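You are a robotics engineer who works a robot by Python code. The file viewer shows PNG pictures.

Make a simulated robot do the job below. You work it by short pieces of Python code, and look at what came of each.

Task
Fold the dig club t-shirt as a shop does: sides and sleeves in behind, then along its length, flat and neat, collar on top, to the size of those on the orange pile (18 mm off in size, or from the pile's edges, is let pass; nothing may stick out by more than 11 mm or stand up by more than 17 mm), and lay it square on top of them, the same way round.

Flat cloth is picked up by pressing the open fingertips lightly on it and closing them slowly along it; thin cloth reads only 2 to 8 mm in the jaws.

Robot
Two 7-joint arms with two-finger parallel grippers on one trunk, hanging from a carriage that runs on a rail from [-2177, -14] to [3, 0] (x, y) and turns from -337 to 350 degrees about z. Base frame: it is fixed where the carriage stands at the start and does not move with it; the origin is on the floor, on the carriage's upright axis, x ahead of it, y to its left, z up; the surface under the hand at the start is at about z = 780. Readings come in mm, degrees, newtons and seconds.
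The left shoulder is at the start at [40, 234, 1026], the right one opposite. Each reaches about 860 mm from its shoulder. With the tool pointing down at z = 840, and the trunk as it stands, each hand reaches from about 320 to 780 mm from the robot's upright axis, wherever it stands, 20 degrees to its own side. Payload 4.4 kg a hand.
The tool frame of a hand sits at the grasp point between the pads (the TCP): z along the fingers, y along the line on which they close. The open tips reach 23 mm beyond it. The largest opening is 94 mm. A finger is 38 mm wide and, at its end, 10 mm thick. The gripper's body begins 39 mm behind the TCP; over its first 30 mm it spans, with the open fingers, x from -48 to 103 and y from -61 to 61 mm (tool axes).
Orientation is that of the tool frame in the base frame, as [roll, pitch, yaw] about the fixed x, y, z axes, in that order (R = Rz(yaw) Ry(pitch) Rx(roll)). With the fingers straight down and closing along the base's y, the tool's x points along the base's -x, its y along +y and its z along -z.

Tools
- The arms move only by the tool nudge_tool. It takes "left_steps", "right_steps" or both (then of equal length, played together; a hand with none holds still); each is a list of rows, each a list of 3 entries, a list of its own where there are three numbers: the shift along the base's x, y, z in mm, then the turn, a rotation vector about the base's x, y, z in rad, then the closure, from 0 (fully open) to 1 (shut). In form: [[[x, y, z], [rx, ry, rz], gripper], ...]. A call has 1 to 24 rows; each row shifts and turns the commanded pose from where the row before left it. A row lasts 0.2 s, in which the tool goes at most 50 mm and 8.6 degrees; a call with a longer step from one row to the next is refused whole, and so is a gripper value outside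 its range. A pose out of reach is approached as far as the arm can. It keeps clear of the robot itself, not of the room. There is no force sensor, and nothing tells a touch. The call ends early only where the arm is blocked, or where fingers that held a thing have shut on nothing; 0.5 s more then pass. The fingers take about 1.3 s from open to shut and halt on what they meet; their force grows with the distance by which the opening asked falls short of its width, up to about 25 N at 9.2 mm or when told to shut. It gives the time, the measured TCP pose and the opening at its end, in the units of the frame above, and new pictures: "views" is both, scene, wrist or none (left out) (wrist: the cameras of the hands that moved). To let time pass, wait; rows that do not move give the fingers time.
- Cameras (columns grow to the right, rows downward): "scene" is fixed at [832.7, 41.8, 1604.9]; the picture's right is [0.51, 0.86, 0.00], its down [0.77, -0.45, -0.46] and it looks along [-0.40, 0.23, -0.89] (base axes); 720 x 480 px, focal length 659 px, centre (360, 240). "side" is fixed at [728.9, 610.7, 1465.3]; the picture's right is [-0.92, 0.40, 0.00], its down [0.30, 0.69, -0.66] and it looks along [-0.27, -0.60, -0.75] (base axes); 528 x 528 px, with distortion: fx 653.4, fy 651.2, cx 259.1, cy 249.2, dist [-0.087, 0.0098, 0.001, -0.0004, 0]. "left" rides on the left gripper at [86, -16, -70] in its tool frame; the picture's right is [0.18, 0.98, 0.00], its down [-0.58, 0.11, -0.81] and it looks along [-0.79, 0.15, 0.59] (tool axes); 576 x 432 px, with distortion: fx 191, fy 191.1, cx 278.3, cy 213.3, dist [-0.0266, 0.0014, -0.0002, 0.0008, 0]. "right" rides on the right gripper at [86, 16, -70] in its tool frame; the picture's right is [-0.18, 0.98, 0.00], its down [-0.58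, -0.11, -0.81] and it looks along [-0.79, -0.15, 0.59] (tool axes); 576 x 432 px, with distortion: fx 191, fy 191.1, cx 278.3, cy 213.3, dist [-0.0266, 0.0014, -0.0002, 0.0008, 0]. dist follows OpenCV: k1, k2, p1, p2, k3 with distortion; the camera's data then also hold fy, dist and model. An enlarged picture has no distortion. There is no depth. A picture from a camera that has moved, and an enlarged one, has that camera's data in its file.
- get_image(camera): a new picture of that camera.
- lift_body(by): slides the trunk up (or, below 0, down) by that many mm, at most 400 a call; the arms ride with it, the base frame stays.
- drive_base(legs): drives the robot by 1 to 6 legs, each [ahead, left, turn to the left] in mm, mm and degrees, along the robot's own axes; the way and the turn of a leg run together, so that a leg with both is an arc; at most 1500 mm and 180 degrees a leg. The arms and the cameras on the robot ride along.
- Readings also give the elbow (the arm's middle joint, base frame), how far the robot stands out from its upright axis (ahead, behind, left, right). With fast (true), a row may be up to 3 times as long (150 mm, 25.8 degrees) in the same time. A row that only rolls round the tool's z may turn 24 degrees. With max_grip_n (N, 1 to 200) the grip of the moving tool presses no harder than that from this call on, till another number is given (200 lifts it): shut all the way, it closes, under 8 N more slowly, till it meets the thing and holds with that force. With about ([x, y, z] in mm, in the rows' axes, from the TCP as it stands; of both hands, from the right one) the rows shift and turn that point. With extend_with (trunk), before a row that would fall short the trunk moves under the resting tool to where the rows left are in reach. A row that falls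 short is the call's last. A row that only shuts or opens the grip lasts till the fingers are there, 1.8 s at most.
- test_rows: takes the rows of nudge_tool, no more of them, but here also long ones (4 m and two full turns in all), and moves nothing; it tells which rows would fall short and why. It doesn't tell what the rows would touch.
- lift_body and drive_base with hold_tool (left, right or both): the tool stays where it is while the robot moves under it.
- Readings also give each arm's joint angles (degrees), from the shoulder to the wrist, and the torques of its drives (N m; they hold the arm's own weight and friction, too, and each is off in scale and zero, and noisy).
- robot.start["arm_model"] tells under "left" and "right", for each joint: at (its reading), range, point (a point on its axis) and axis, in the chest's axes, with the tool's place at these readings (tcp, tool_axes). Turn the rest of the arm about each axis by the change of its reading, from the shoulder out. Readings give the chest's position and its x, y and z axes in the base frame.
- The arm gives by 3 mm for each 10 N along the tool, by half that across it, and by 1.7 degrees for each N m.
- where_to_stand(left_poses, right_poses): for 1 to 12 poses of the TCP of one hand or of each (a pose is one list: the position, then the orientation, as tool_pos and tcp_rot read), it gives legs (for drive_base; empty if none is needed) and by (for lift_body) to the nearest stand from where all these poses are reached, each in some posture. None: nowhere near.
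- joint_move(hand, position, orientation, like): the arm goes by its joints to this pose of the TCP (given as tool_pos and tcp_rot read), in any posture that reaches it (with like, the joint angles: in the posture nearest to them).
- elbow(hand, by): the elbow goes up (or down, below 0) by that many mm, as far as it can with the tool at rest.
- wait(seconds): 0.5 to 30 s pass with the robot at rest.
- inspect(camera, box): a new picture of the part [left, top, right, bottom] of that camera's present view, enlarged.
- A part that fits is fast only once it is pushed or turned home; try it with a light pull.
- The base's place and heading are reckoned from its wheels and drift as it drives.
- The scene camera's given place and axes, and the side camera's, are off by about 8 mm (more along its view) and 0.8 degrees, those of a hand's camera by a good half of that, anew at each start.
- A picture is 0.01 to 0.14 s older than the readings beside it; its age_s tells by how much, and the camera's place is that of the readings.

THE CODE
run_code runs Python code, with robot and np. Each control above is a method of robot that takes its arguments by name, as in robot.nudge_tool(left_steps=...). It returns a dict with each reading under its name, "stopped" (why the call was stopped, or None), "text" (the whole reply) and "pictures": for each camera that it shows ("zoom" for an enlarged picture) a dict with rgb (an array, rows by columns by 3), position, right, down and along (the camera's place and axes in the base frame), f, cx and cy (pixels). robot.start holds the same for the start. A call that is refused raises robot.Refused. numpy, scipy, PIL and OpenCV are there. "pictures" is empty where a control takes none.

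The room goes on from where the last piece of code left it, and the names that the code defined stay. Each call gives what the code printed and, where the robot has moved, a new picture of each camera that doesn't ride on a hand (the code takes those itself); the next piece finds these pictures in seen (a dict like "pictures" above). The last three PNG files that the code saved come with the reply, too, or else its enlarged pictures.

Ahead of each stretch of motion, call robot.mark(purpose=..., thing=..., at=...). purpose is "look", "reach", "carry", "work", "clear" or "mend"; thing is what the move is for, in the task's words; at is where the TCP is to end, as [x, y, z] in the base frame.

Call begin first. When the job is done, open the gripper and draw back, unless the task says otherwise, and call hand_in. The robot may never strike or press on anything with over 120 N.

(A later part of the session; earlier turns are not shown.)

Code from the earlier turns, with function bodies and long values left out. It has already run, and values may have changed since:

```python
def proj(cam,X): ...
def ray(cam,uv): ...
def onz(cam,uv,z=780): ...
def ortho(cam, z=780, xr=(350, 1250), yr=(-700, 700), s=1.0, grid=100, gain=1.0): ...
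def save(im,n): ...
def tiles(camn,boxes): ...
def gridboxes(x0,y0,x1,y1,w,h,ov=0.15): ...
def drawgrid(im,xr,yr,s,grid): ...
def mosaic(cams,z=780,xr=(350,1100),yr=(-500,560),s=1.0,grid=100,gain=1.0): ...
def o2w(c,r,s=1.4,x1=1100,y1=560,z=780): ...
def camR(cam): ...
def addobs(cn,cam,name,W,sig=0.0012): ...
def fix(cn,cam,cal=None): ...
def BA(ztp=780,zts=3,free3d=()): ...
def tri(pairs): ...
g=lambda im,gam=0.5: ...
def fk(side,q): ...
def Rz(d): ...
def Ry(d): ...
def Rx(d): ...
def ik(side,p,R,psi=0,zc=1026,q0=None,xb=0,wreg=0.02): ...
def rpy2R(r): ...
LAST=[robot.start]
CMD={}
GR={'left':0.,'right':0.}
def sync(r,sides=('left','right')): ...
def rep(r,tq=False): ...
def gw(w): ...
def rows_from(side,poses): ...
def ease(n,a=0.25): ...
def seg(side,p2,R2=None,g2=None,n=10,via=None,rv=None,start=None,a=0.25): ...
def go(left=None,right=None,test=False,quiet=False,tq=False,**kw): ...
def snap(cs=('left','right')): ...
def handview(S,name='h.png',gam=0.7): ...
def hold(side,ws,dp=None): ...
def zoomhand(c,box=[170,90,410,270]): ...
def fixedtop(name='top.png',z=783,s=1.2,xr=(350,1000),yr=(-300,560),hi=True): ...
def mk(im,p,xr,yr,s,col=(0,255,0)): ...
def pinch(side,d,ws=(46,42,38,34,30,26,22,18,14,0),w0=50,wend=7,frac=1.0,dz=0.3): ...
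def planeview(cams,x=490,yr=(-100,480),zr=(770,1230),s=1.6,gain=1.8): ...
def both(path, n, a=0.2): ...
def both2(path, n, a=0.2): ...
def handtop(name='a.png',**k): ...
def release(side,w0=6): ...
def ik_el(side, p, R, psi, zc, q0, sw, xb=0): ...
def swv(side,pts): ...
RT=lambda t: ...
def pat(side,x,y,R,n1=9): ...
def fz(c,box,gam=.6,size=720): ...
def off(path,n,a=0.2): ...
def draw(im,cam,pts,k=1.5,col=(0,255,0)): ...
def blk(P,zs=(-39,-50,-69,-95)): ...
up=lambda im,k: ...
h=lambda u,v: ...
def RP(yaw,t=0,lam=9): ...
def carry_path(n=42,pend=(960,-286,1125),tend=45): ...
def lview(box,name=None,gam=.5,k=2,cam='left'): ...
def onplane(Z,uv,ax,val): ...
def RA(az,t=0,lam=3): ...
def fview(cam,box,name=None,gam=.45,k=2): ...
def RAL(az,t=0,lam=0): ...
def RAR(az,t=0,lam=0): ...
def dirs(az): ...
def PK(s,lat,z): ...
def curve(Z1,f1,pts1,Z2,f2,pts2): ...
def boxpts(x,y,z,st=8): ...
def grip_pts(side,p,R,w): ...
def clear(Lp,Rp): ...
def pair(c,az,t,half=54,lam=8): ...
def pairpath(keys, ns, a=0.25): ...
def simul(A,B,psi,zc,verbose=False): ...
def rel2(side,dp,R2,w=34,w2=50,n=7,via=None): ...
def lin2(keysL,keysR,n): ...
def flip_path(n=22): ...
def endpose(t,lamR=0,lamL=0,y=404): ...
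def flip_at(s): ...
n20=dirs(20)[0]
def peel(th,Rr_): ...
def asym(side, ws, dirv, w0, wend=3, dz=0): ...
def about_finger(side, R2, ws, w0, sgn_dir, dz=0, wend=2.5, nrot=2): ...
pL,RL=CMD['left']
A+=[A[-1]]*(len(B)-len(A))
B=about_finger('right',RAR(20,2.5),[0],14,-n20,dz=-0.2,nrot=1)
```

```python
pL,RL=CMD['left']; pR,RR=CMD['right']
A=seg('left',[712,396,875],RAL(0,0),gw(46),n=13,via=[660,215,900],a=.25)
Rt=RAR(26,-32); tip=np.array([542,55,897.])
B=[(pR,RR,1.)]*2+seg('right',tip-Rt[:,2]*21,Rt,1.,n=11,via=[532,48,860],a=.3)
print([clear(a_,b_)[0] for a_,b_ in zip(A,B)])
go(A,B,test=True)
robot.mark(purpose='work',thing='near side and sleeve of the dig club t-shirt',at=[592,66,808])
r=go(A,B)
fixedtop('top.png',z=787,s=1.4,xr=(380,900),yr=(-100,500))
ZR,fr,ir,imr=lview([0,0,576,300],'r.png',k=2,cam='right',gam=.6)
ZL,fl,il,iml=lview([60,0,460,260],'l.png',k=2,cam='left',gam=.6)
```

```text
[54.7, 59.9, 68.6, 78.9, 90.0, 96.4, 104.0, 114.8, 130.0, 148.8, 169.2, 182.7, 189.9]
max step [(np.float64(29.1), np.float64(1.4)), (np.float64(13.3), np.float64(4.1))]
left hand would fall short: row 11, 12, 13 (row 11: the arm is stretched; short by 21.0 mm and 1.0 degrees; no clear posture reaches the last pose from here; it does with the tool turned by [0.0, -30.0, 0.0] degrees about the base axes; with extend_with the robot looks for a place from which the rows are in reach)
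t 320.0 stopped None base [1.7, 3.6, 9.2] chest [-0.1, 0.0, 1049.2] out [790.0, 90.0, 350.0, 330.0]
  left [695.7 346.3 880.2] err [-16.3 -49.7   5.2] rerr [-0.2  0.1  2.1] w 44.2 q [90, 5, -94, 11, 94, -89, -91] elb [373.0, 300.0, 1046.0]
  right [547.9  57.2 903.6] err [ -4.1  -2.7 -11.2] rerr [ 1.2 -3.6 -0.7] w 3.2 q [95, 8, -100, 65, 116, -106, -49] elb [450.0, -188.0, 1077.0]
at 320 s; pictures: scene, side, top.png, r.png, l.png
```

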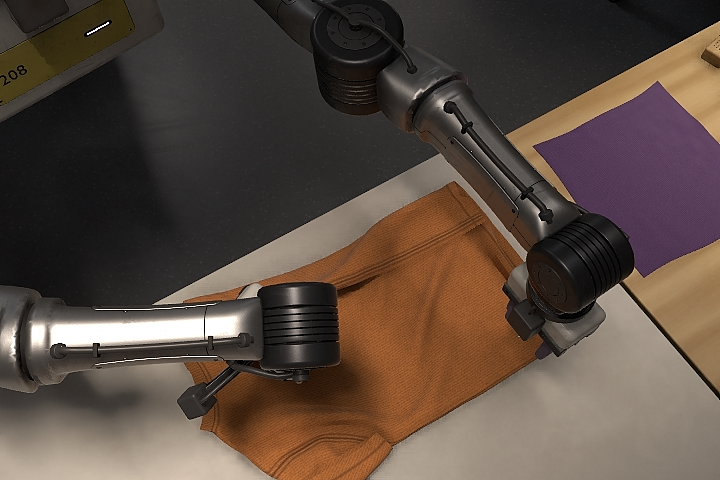

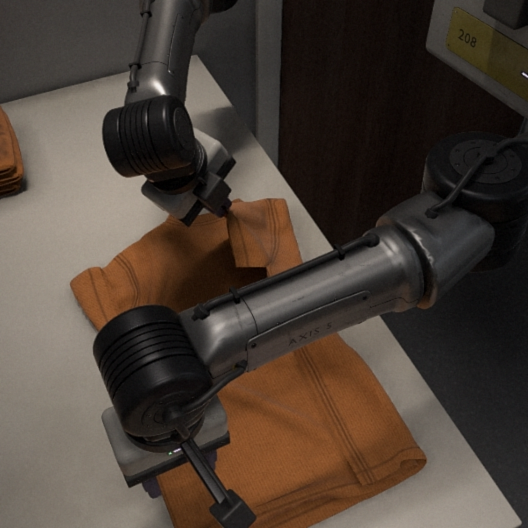

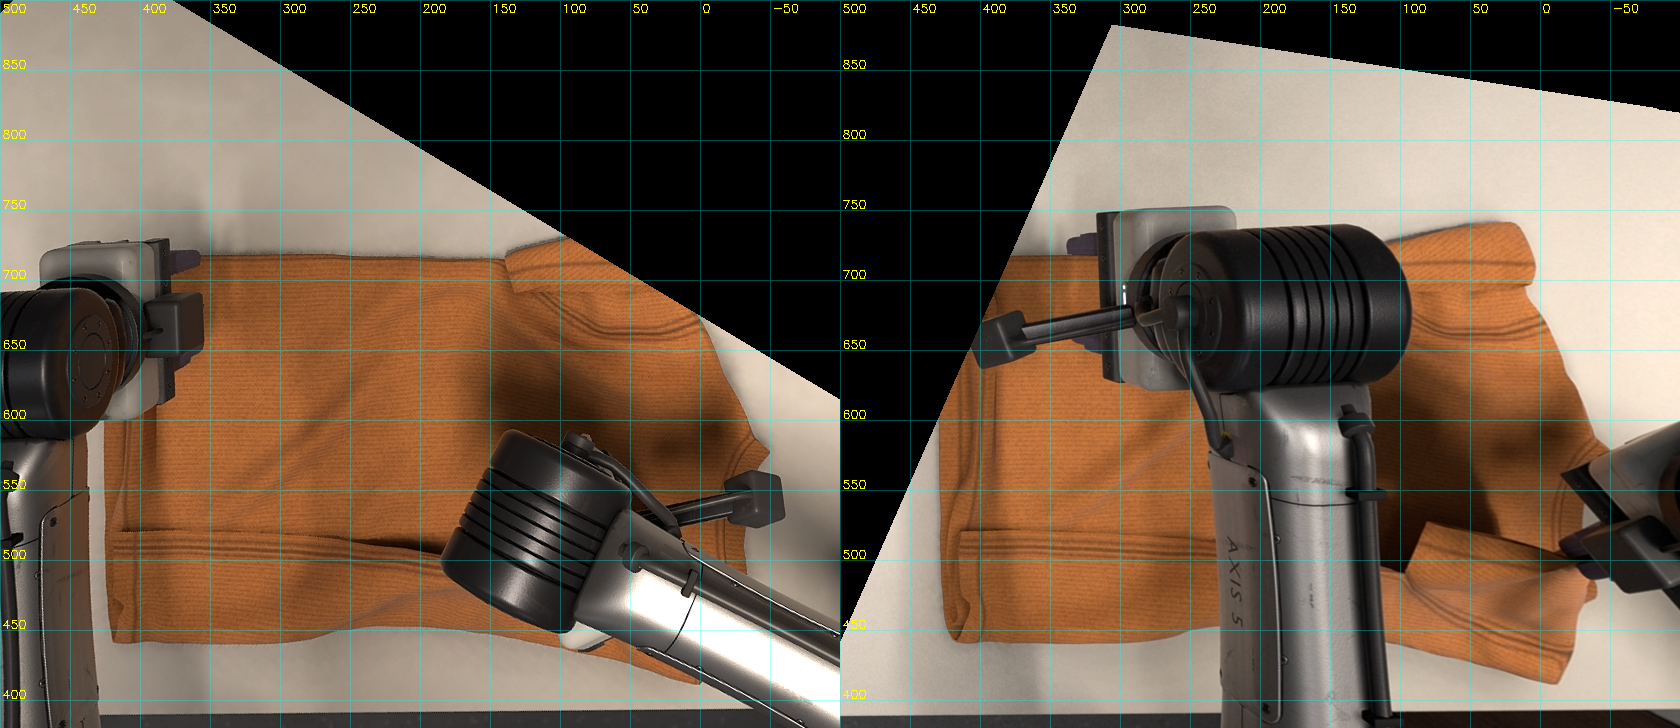

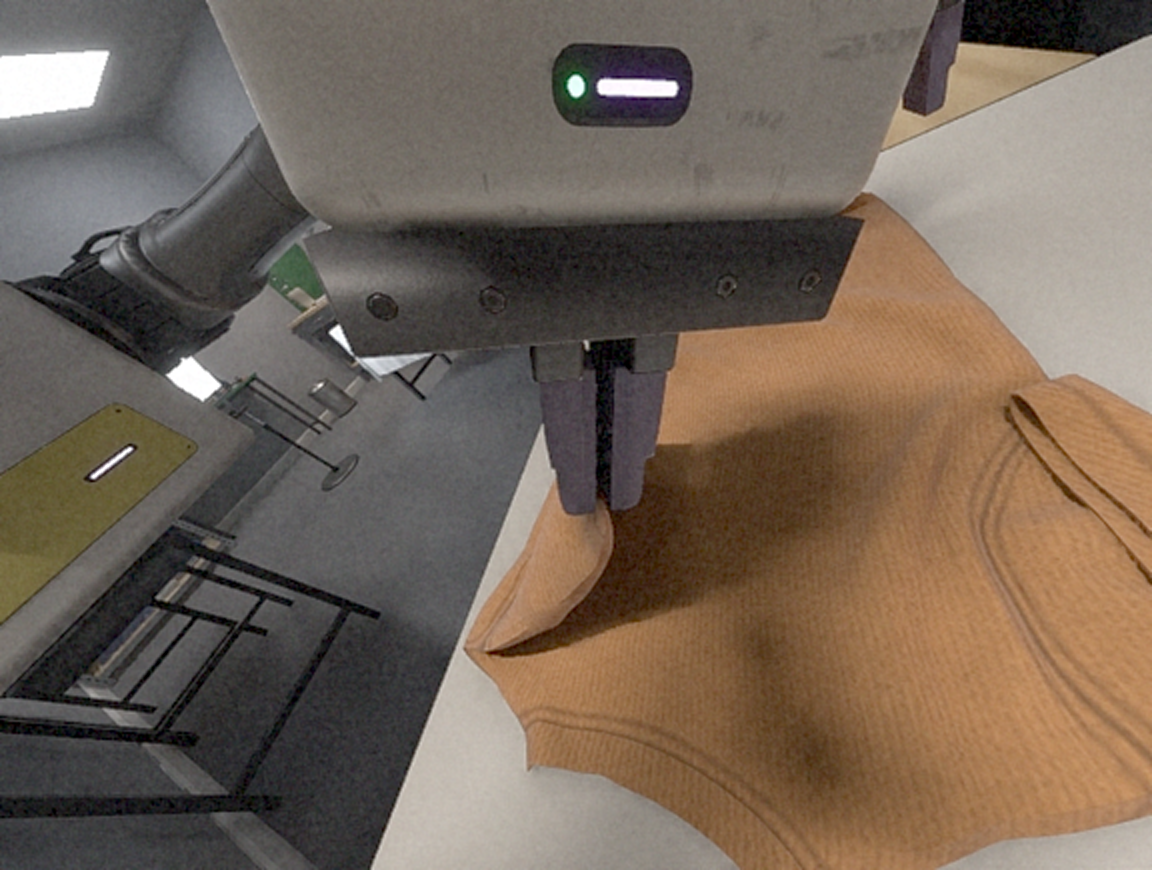

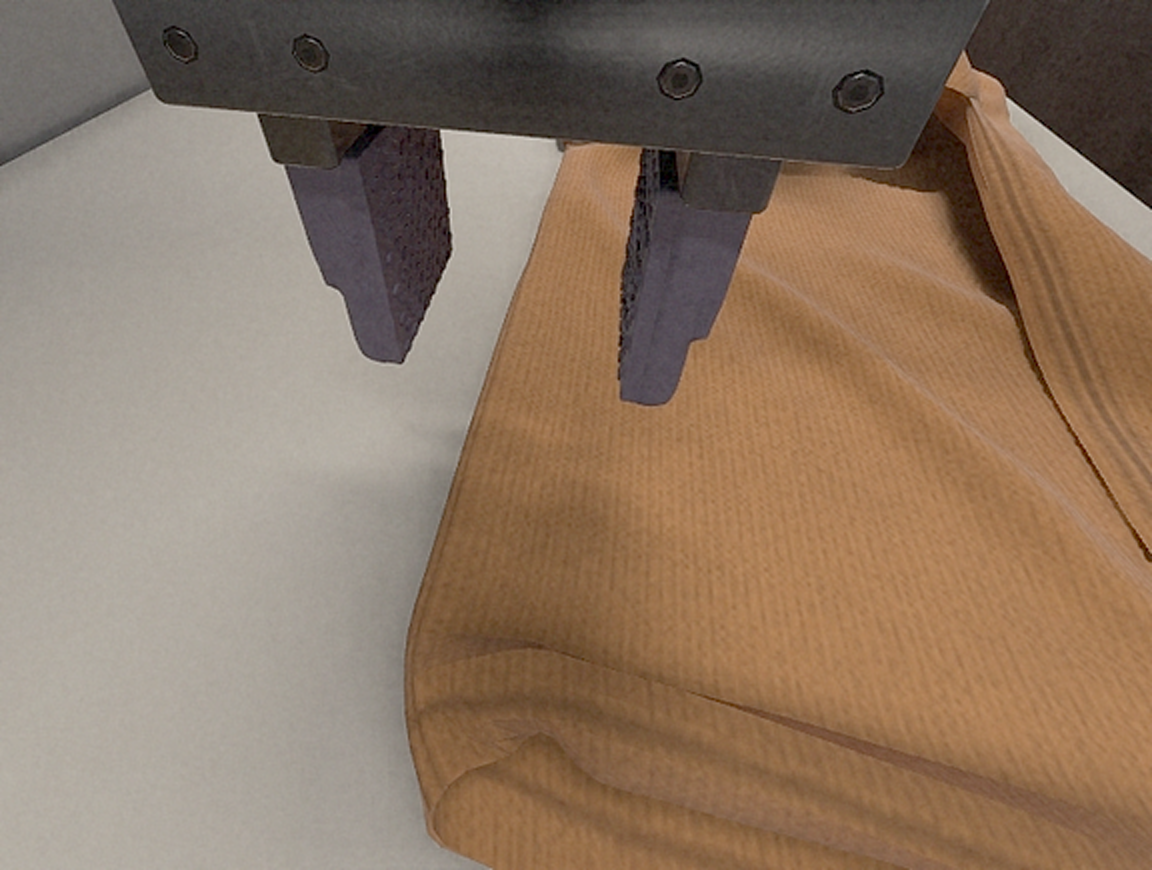

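```python
sync(LAST[0]); GR['left']=gw(44)
ZR,fr,ir,imr=lview([200,10,420,175],'r.png',k=2,cam='right',gam=.6)
ZS,fs,is_,ims=fview('side',[180,170,330,300],'s.png',k=2,gam=.55)
ZC,fc,ic,imc=fview('scene',[160,220,400,400],'c.png',k=2,gam=.6)
```

```text
at 320 s; pictures: r.png, s.png, c.png
```

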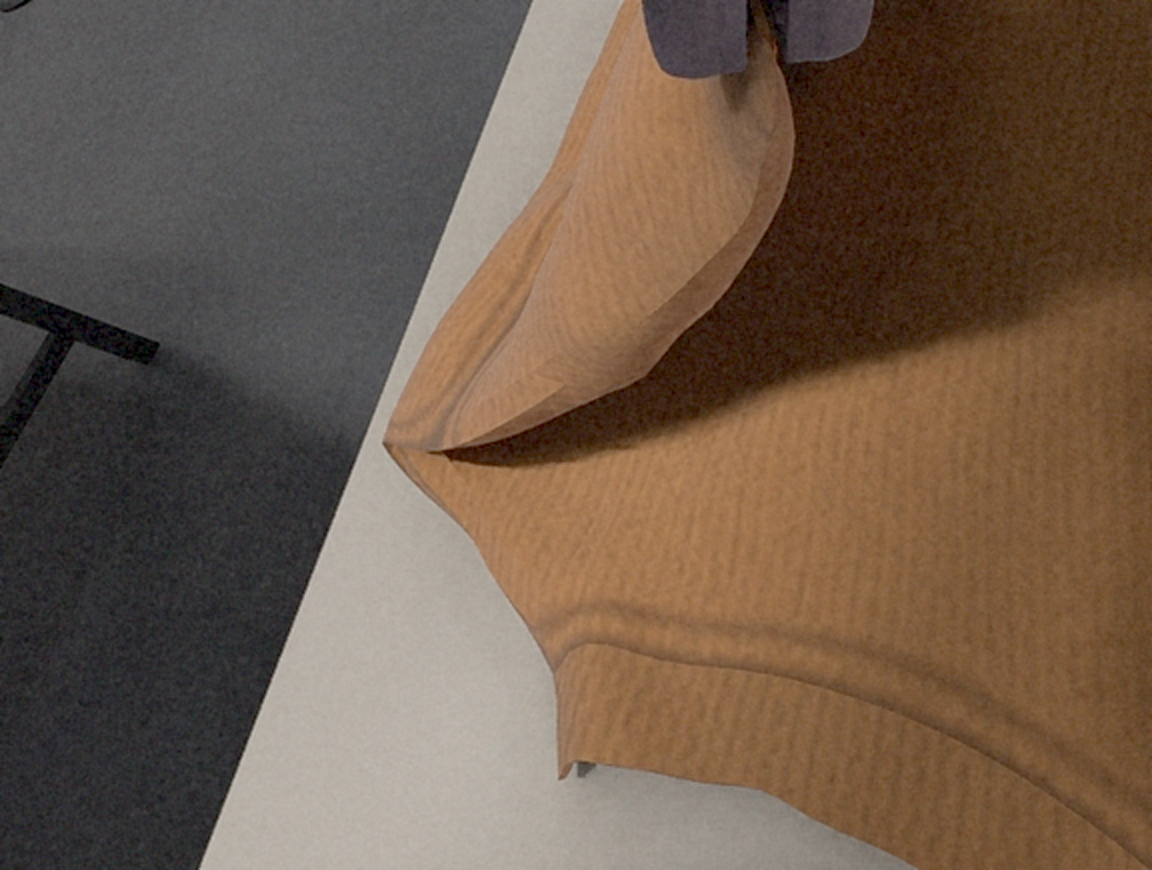

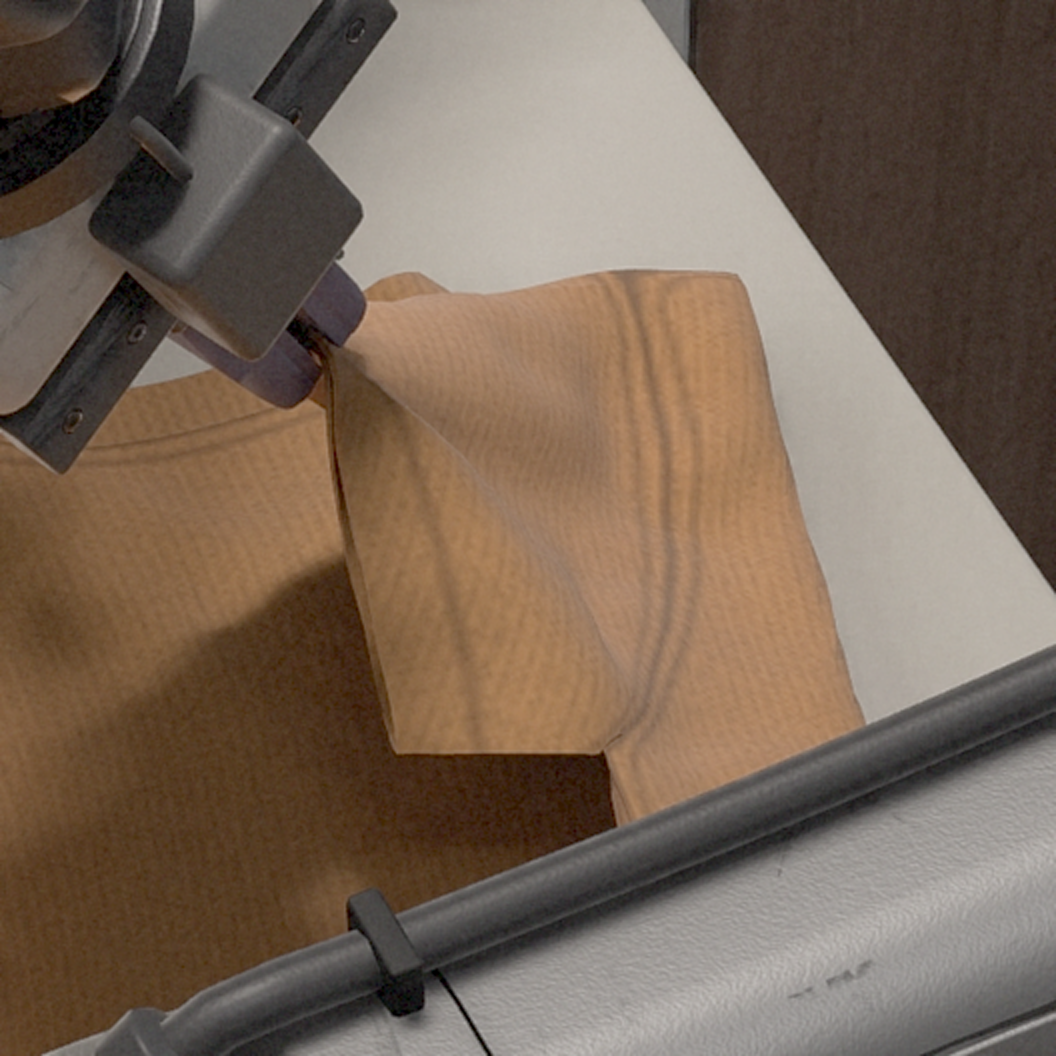

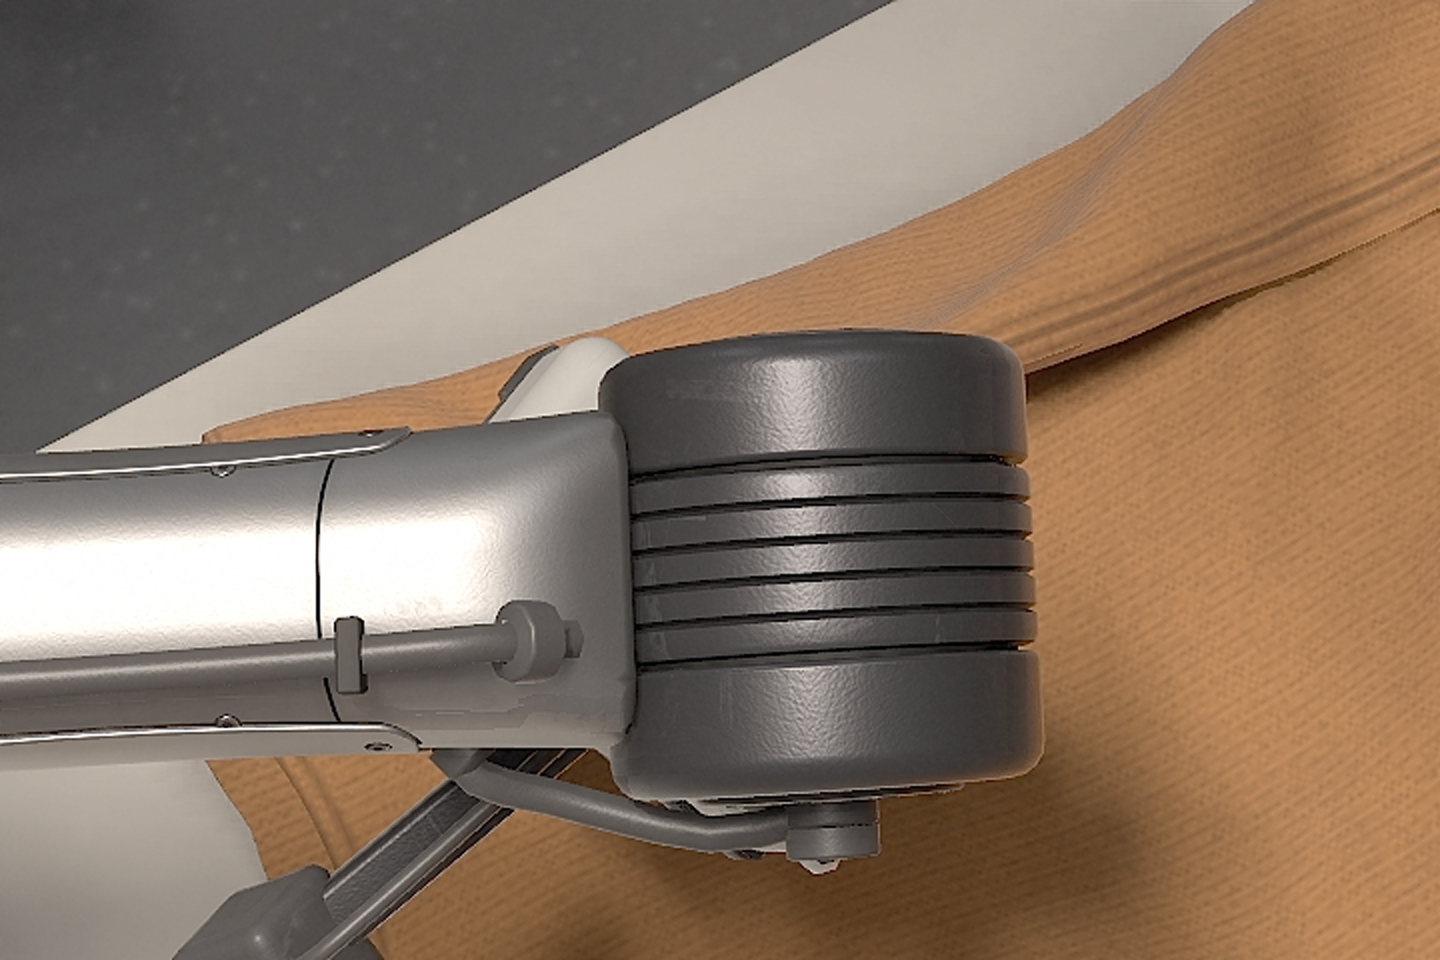

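```python
print('corner',tri([(ZR,fr(385,443)),(ZS,fs(738,275)),(ZC,fc(203,438))]))
print('armhole top',tri([(ZR,fr(435,450)),(ZS,fs(625,272))]))
print('near neck',tri([(ZR,fr(562,778)),(ZS,fs(412,272))]))
print('tip',CMD['right'][0]+CMD['right'][1][:,2]*23)
for uv in ((330,400),(480,370),(720,292),(900,225),(1090,130),(1240,5)): print(uv,onz(ZC,fc(*uv),795)[0].round())
print('far neck',onz(fix('scene',robot.get_image(camera='scene')['pictures']['scene']),(201,430),790))
```

```text
corner (array([418.53903687,   1.38548602, 800.17119347]), [0.9, 1.0, 1.0])
armhole top (array([443.81086619,   1.50764114, 811.33905331]), [0.4, 0.4])
near neck (array([475.42657396, -35.94238125, 790.58518866]), [0.1, 0.1])
tip [538.11738089  52.38030728 883.34979196]
(330, 400) [424.  32. 795.]
(480, 370) [436.  68. 795.]
(720, 292) [448. 129. 795.]
(900, 225) [455. 177. 795.]
(1090, 130) [456. 233. 795.]
(1240, 5) [445. 285. 795.]
far neck [[580.10883393 -48.70794841 790.        ]]
at 320 s; pictures: none, as the robot has not moved
```

```python
def gated(A,B,**kw):
    t=go(A,B,test=True)
    if 'every row is in reach' not in t['text']: print('NOT RUN'); return None
    return go(A,B,**kw)
Re=RAR(30,-32); tip=np.array([587,67,796.])
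B=seg('right',tip-Re[:,2]*23,Re,1.,n=11,via=np.array([580,72,880.])-Re[:,2]*23,a=.3)
r=gated(None,B)
fixedtop('top.png',z=787,s=1.4,xr=(380,900),yr=(-100,500))
ZR,fr,ir,imr=lview([200,0,560,270],'r.png',k=2,cam='right',gam=.6)
ZS,fs,is_,ims=fview('side',[150,170,330,320],'s.png',k=2,gam=.55)
```

```text
max step [(np.float64(15.3), np.float64(0.7))]
every row is in reach
t 322.6 stopped None base [1.7, 3.6, 9.2] chest [0.0, 0.1, 1049.2] out [790.0, 90.0, 350.0, 300.0]
  left [695.9 346.1 880.2] err [ 0.2 -0.2  0. ] rerr [0.1 0.  0.1] w 44.2 q [90, 5, -94, 12, 94, -89, -90] elb [372.0, 302.0, 1046.0]
  right [597.6  72.6 815.5] err [ 0.  -0.5 -0. ] rerr [ 0.4  0.2 -0.2] w 3.2 q [85, -7, -103, 30, 108, -110, -73] elb [427.0, -94.0, 1009.0]
at 323 s; pictures: scene, side, top.png, r.png, s.png
```

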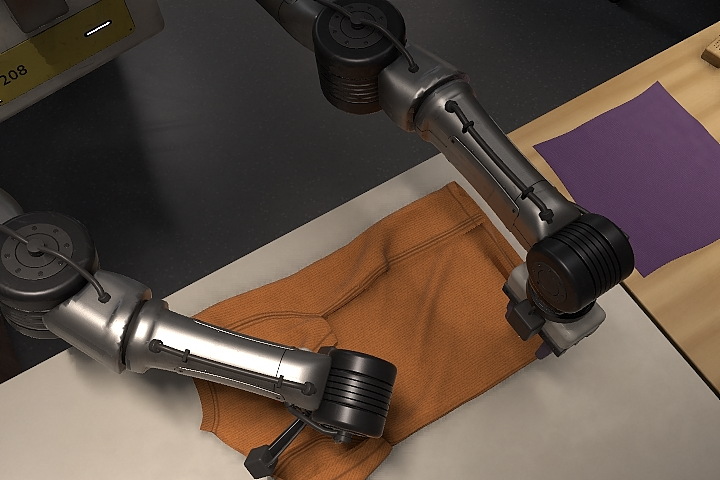

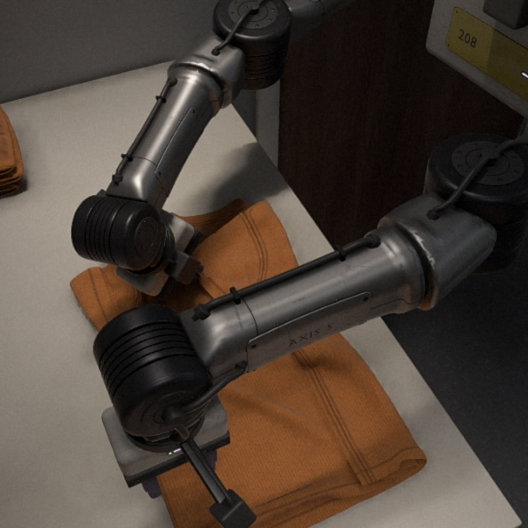

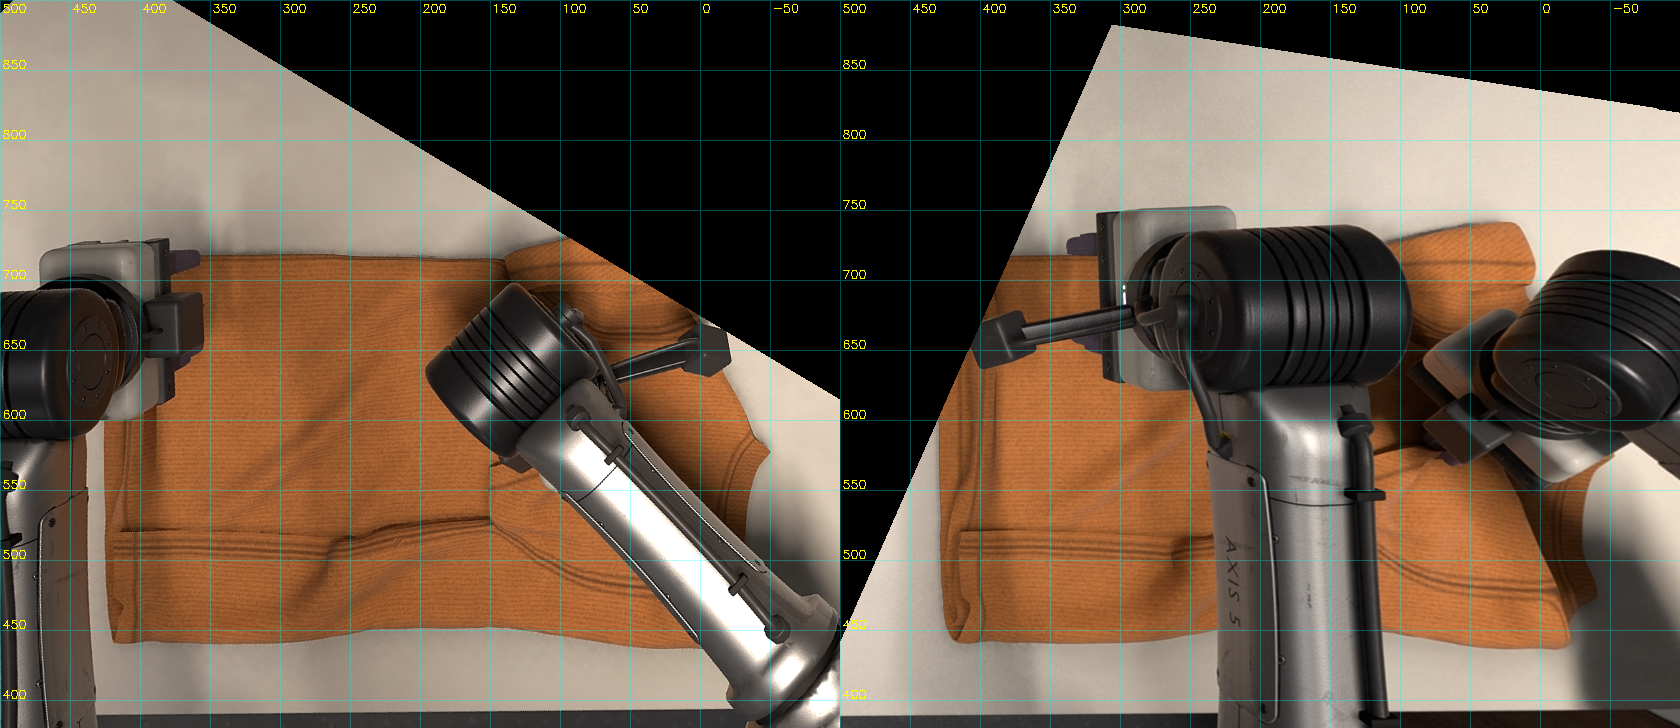

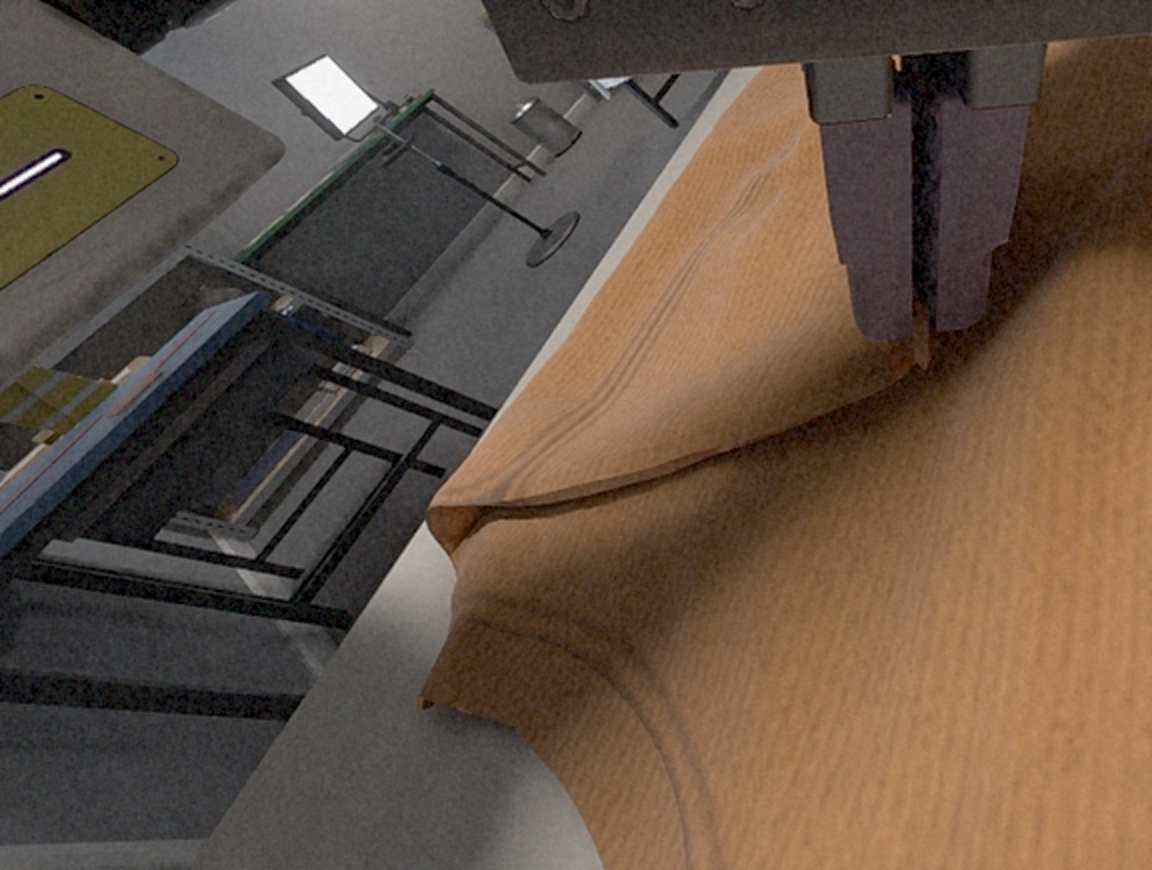

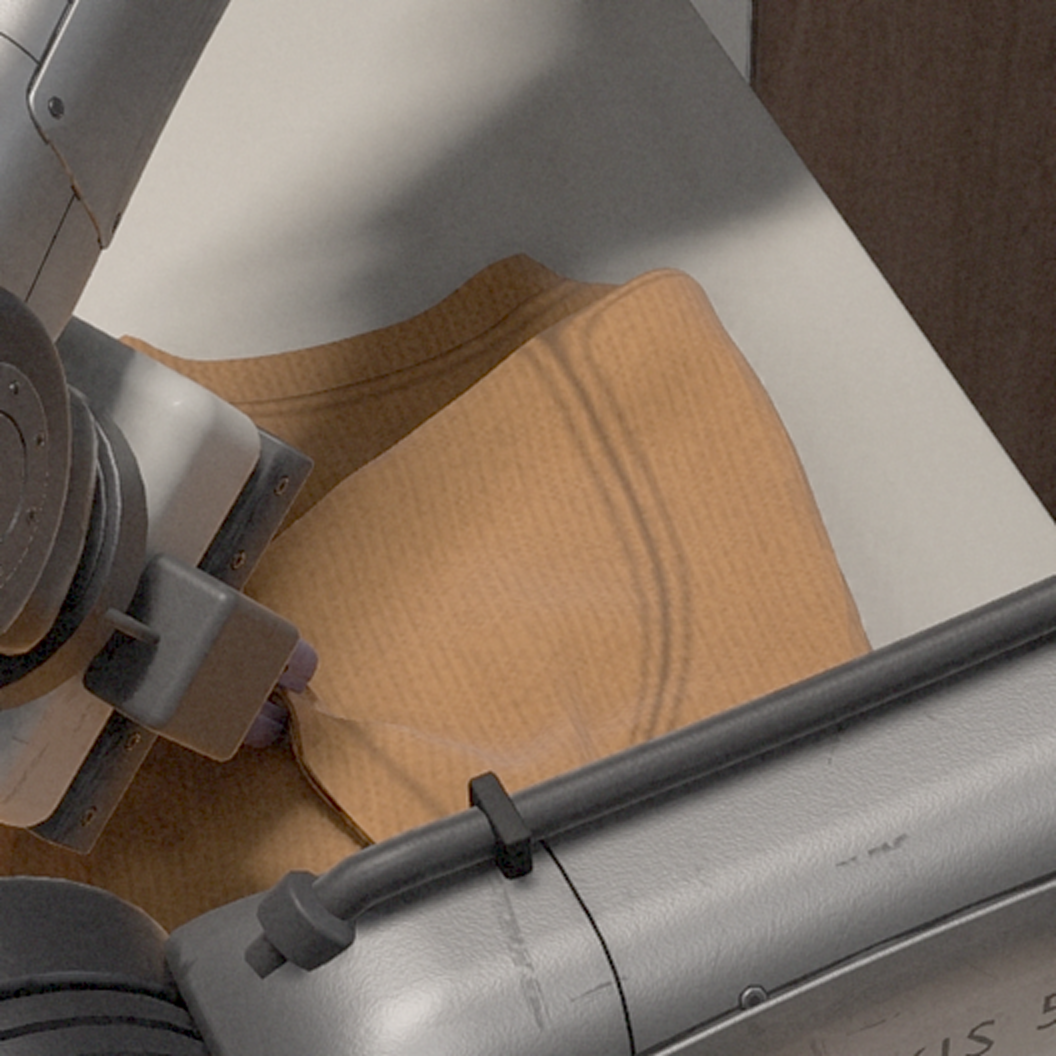

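```python
Re=RAR(28,-32); tip=np.array([583,59,792.])
B=seg('right',tip-Re[:,2]*23,Re,1.,n=3)
p,R=B[-1][0],Re; upv=R[:,1]*np.sign(R[2,1])
B+=[(p,R,gw(18)),(p+upv*7,R,gw(22)),(p+upv*9.5-R[:,2]*8,R,gw(22)),(p+upv*9.5-R[:,2]*22,R,gw(22))]
B+=seg('right',[655,15,875],RAR(0,30),gw(36),n=12,via=[625,70,900],start=B[-1],a=.25)
A=[(*CMD['left'],GR['left'])]*len(B)
print([clear(a_,b_)[:2] for a_,b_ in zip(A,B)])
robot.mark(purpose='reach',thing='far sleeve and hem corner of the dig club t-shirt',at=[695,20,812])
r=gated(None,B)
r=robot.drive_base(legs=[[0,0,-16]],hold_tool='both'); sync(r); rep(r)
fixedtop('top.png',z=787,s=1.4,xr=(380,900),yr=(-100,500))
ZR,fr,ir,imr=lview([0,0,576,432],'r.png',k=2,cam='right',gam=.6)
```

```text
[(125.2, 788.4), (129.4, 786.9), (132.9, 785.6), (132.9, 780.9), (135.9, 783.5), (134.9, 791.6), (131.2, 803.5), (132.3, 807.6), (134.7, 815.5), (140.4, 826.5), (147.3, 836.5), (157.2, 845.3), (169.3, 852.9), (182.5, 854.0), (195.5, 852.7), (208.3, 849.9), (221.6, 845.6), (230.8, 842.1), (235.4, 840.1)]
max step [(np.float64(14.0), np.float64(6.8))]
every row is in reach
t 327.2 stopped None base [1.7, 3.6, 9.2] chest [-0.0, 0.0, 1048.6] out [790.0, 90.0, 350.0, 420.0]
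  left [696.  346.4 879.8] err [ 0.3  0.1 -0.4] rerr [0.1 0.  0.1] w 44.2 q [90, 5, -94, 11, 94, -89, -91] elb [373.0, 297.9, 1045.0]
  right [655.5  15.1 875.3] err [0.5 0.1 0.3] rerr [0.1 0.3 0.6] w 34.7 q [101, 21, -112, 87, 71, -65, -8] elb [445.0, -272.0, 1106.0]
t 330.1 stopped None base [-3.9, -0.6, -6.8] chest [0.0, 0.1, 1048.0] out [700.0, 90.0, 550.0, 300.0]
  left [695.7 347.3 879.9] err [0. 0. 0.] rerr [0. 0. 0.] w 44.2 q [93, 45, -97, 59, 94, -87, -67] elb [381.0, 434.0, 1058.0]
  right [655.3  16.  875.3] err [0. 0. 0.] rerr [0. 0. 0.] w 34.7 q [97, -1, -108, 68, 76, -63, -21] elb [386.0, -243.0, 1086.0]
at 330 s; pictures: scene, side, top.png, r.png
```

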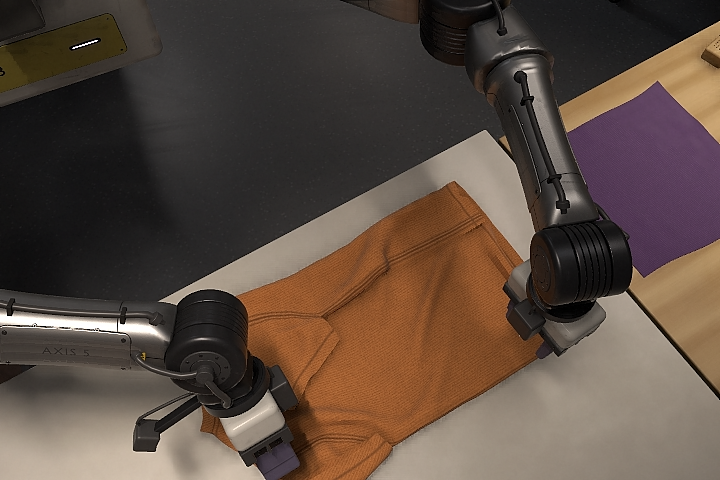

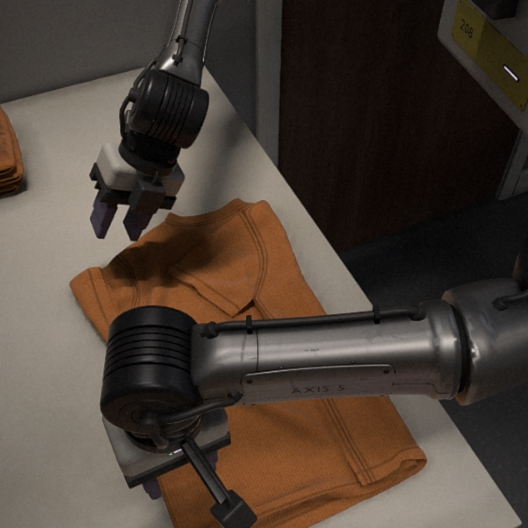

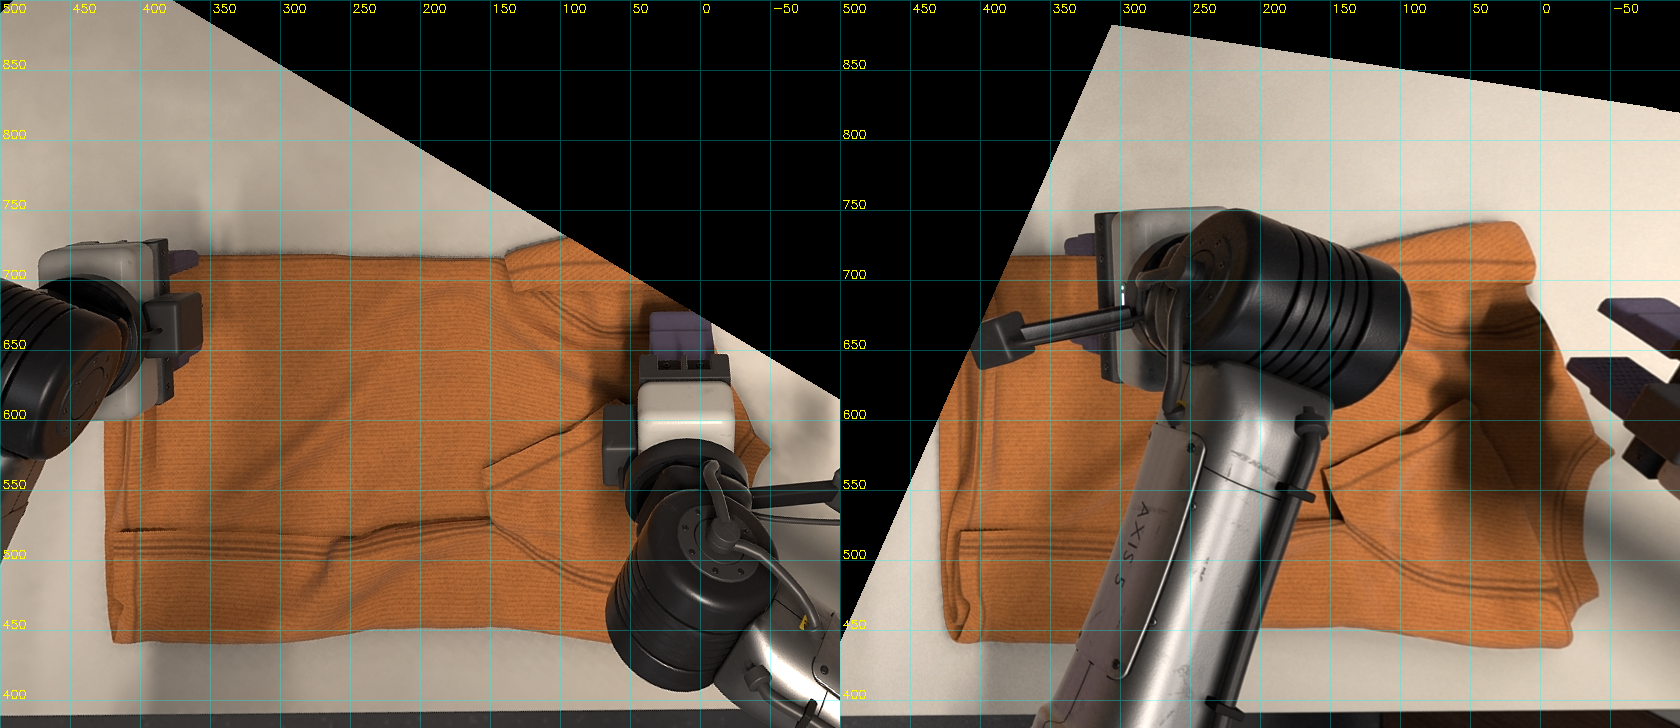

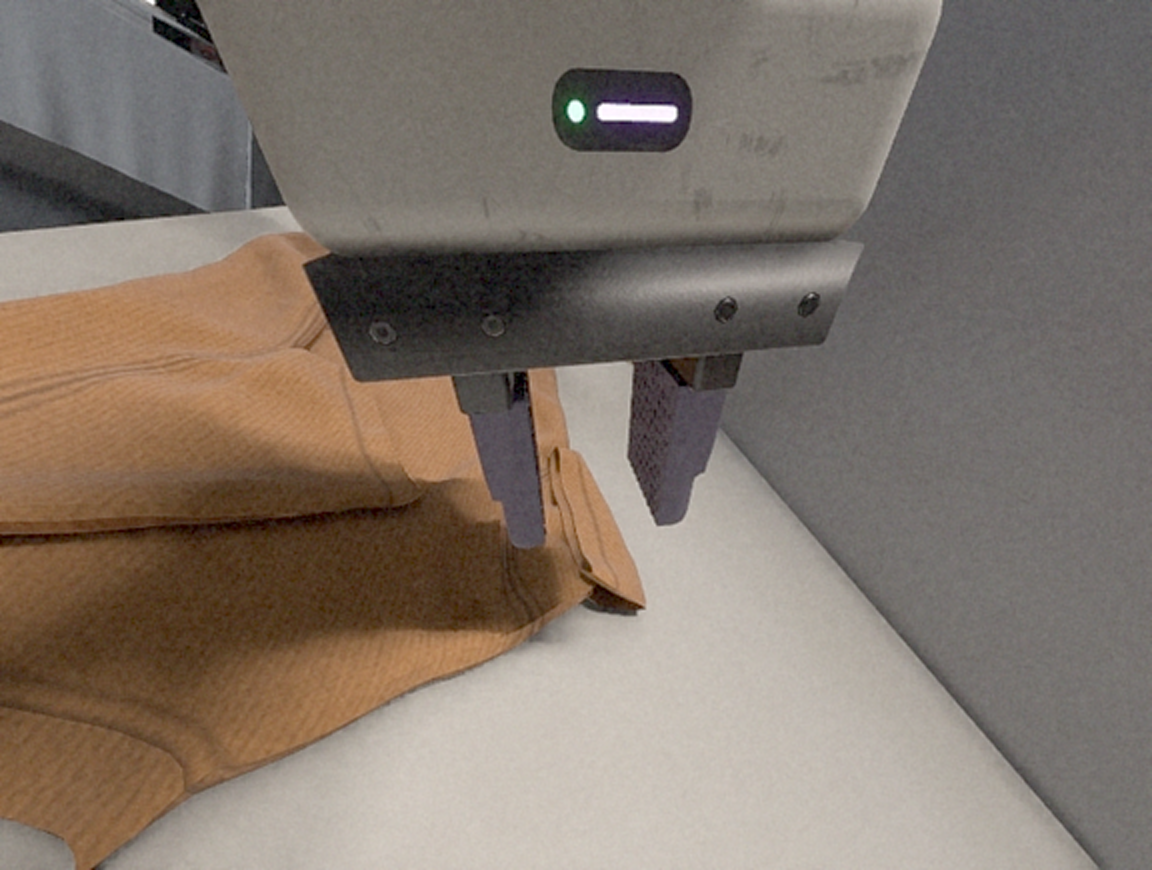

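```python
ZR,fr,ir,imr=lview([235,105,345,215],'r.png',k=2,cam='right',gam=.55)
ZS,fs,is_,ims=fview('side',[55,240,155,340],'s.png',k=2,gam=.5)
ZL,fl,il,iml=lview([120,0,420,200],'l.png',k=2,cam='left',gam=.6)
```

```text
at 330 s; pictures: r.png, s.png, l.png
```

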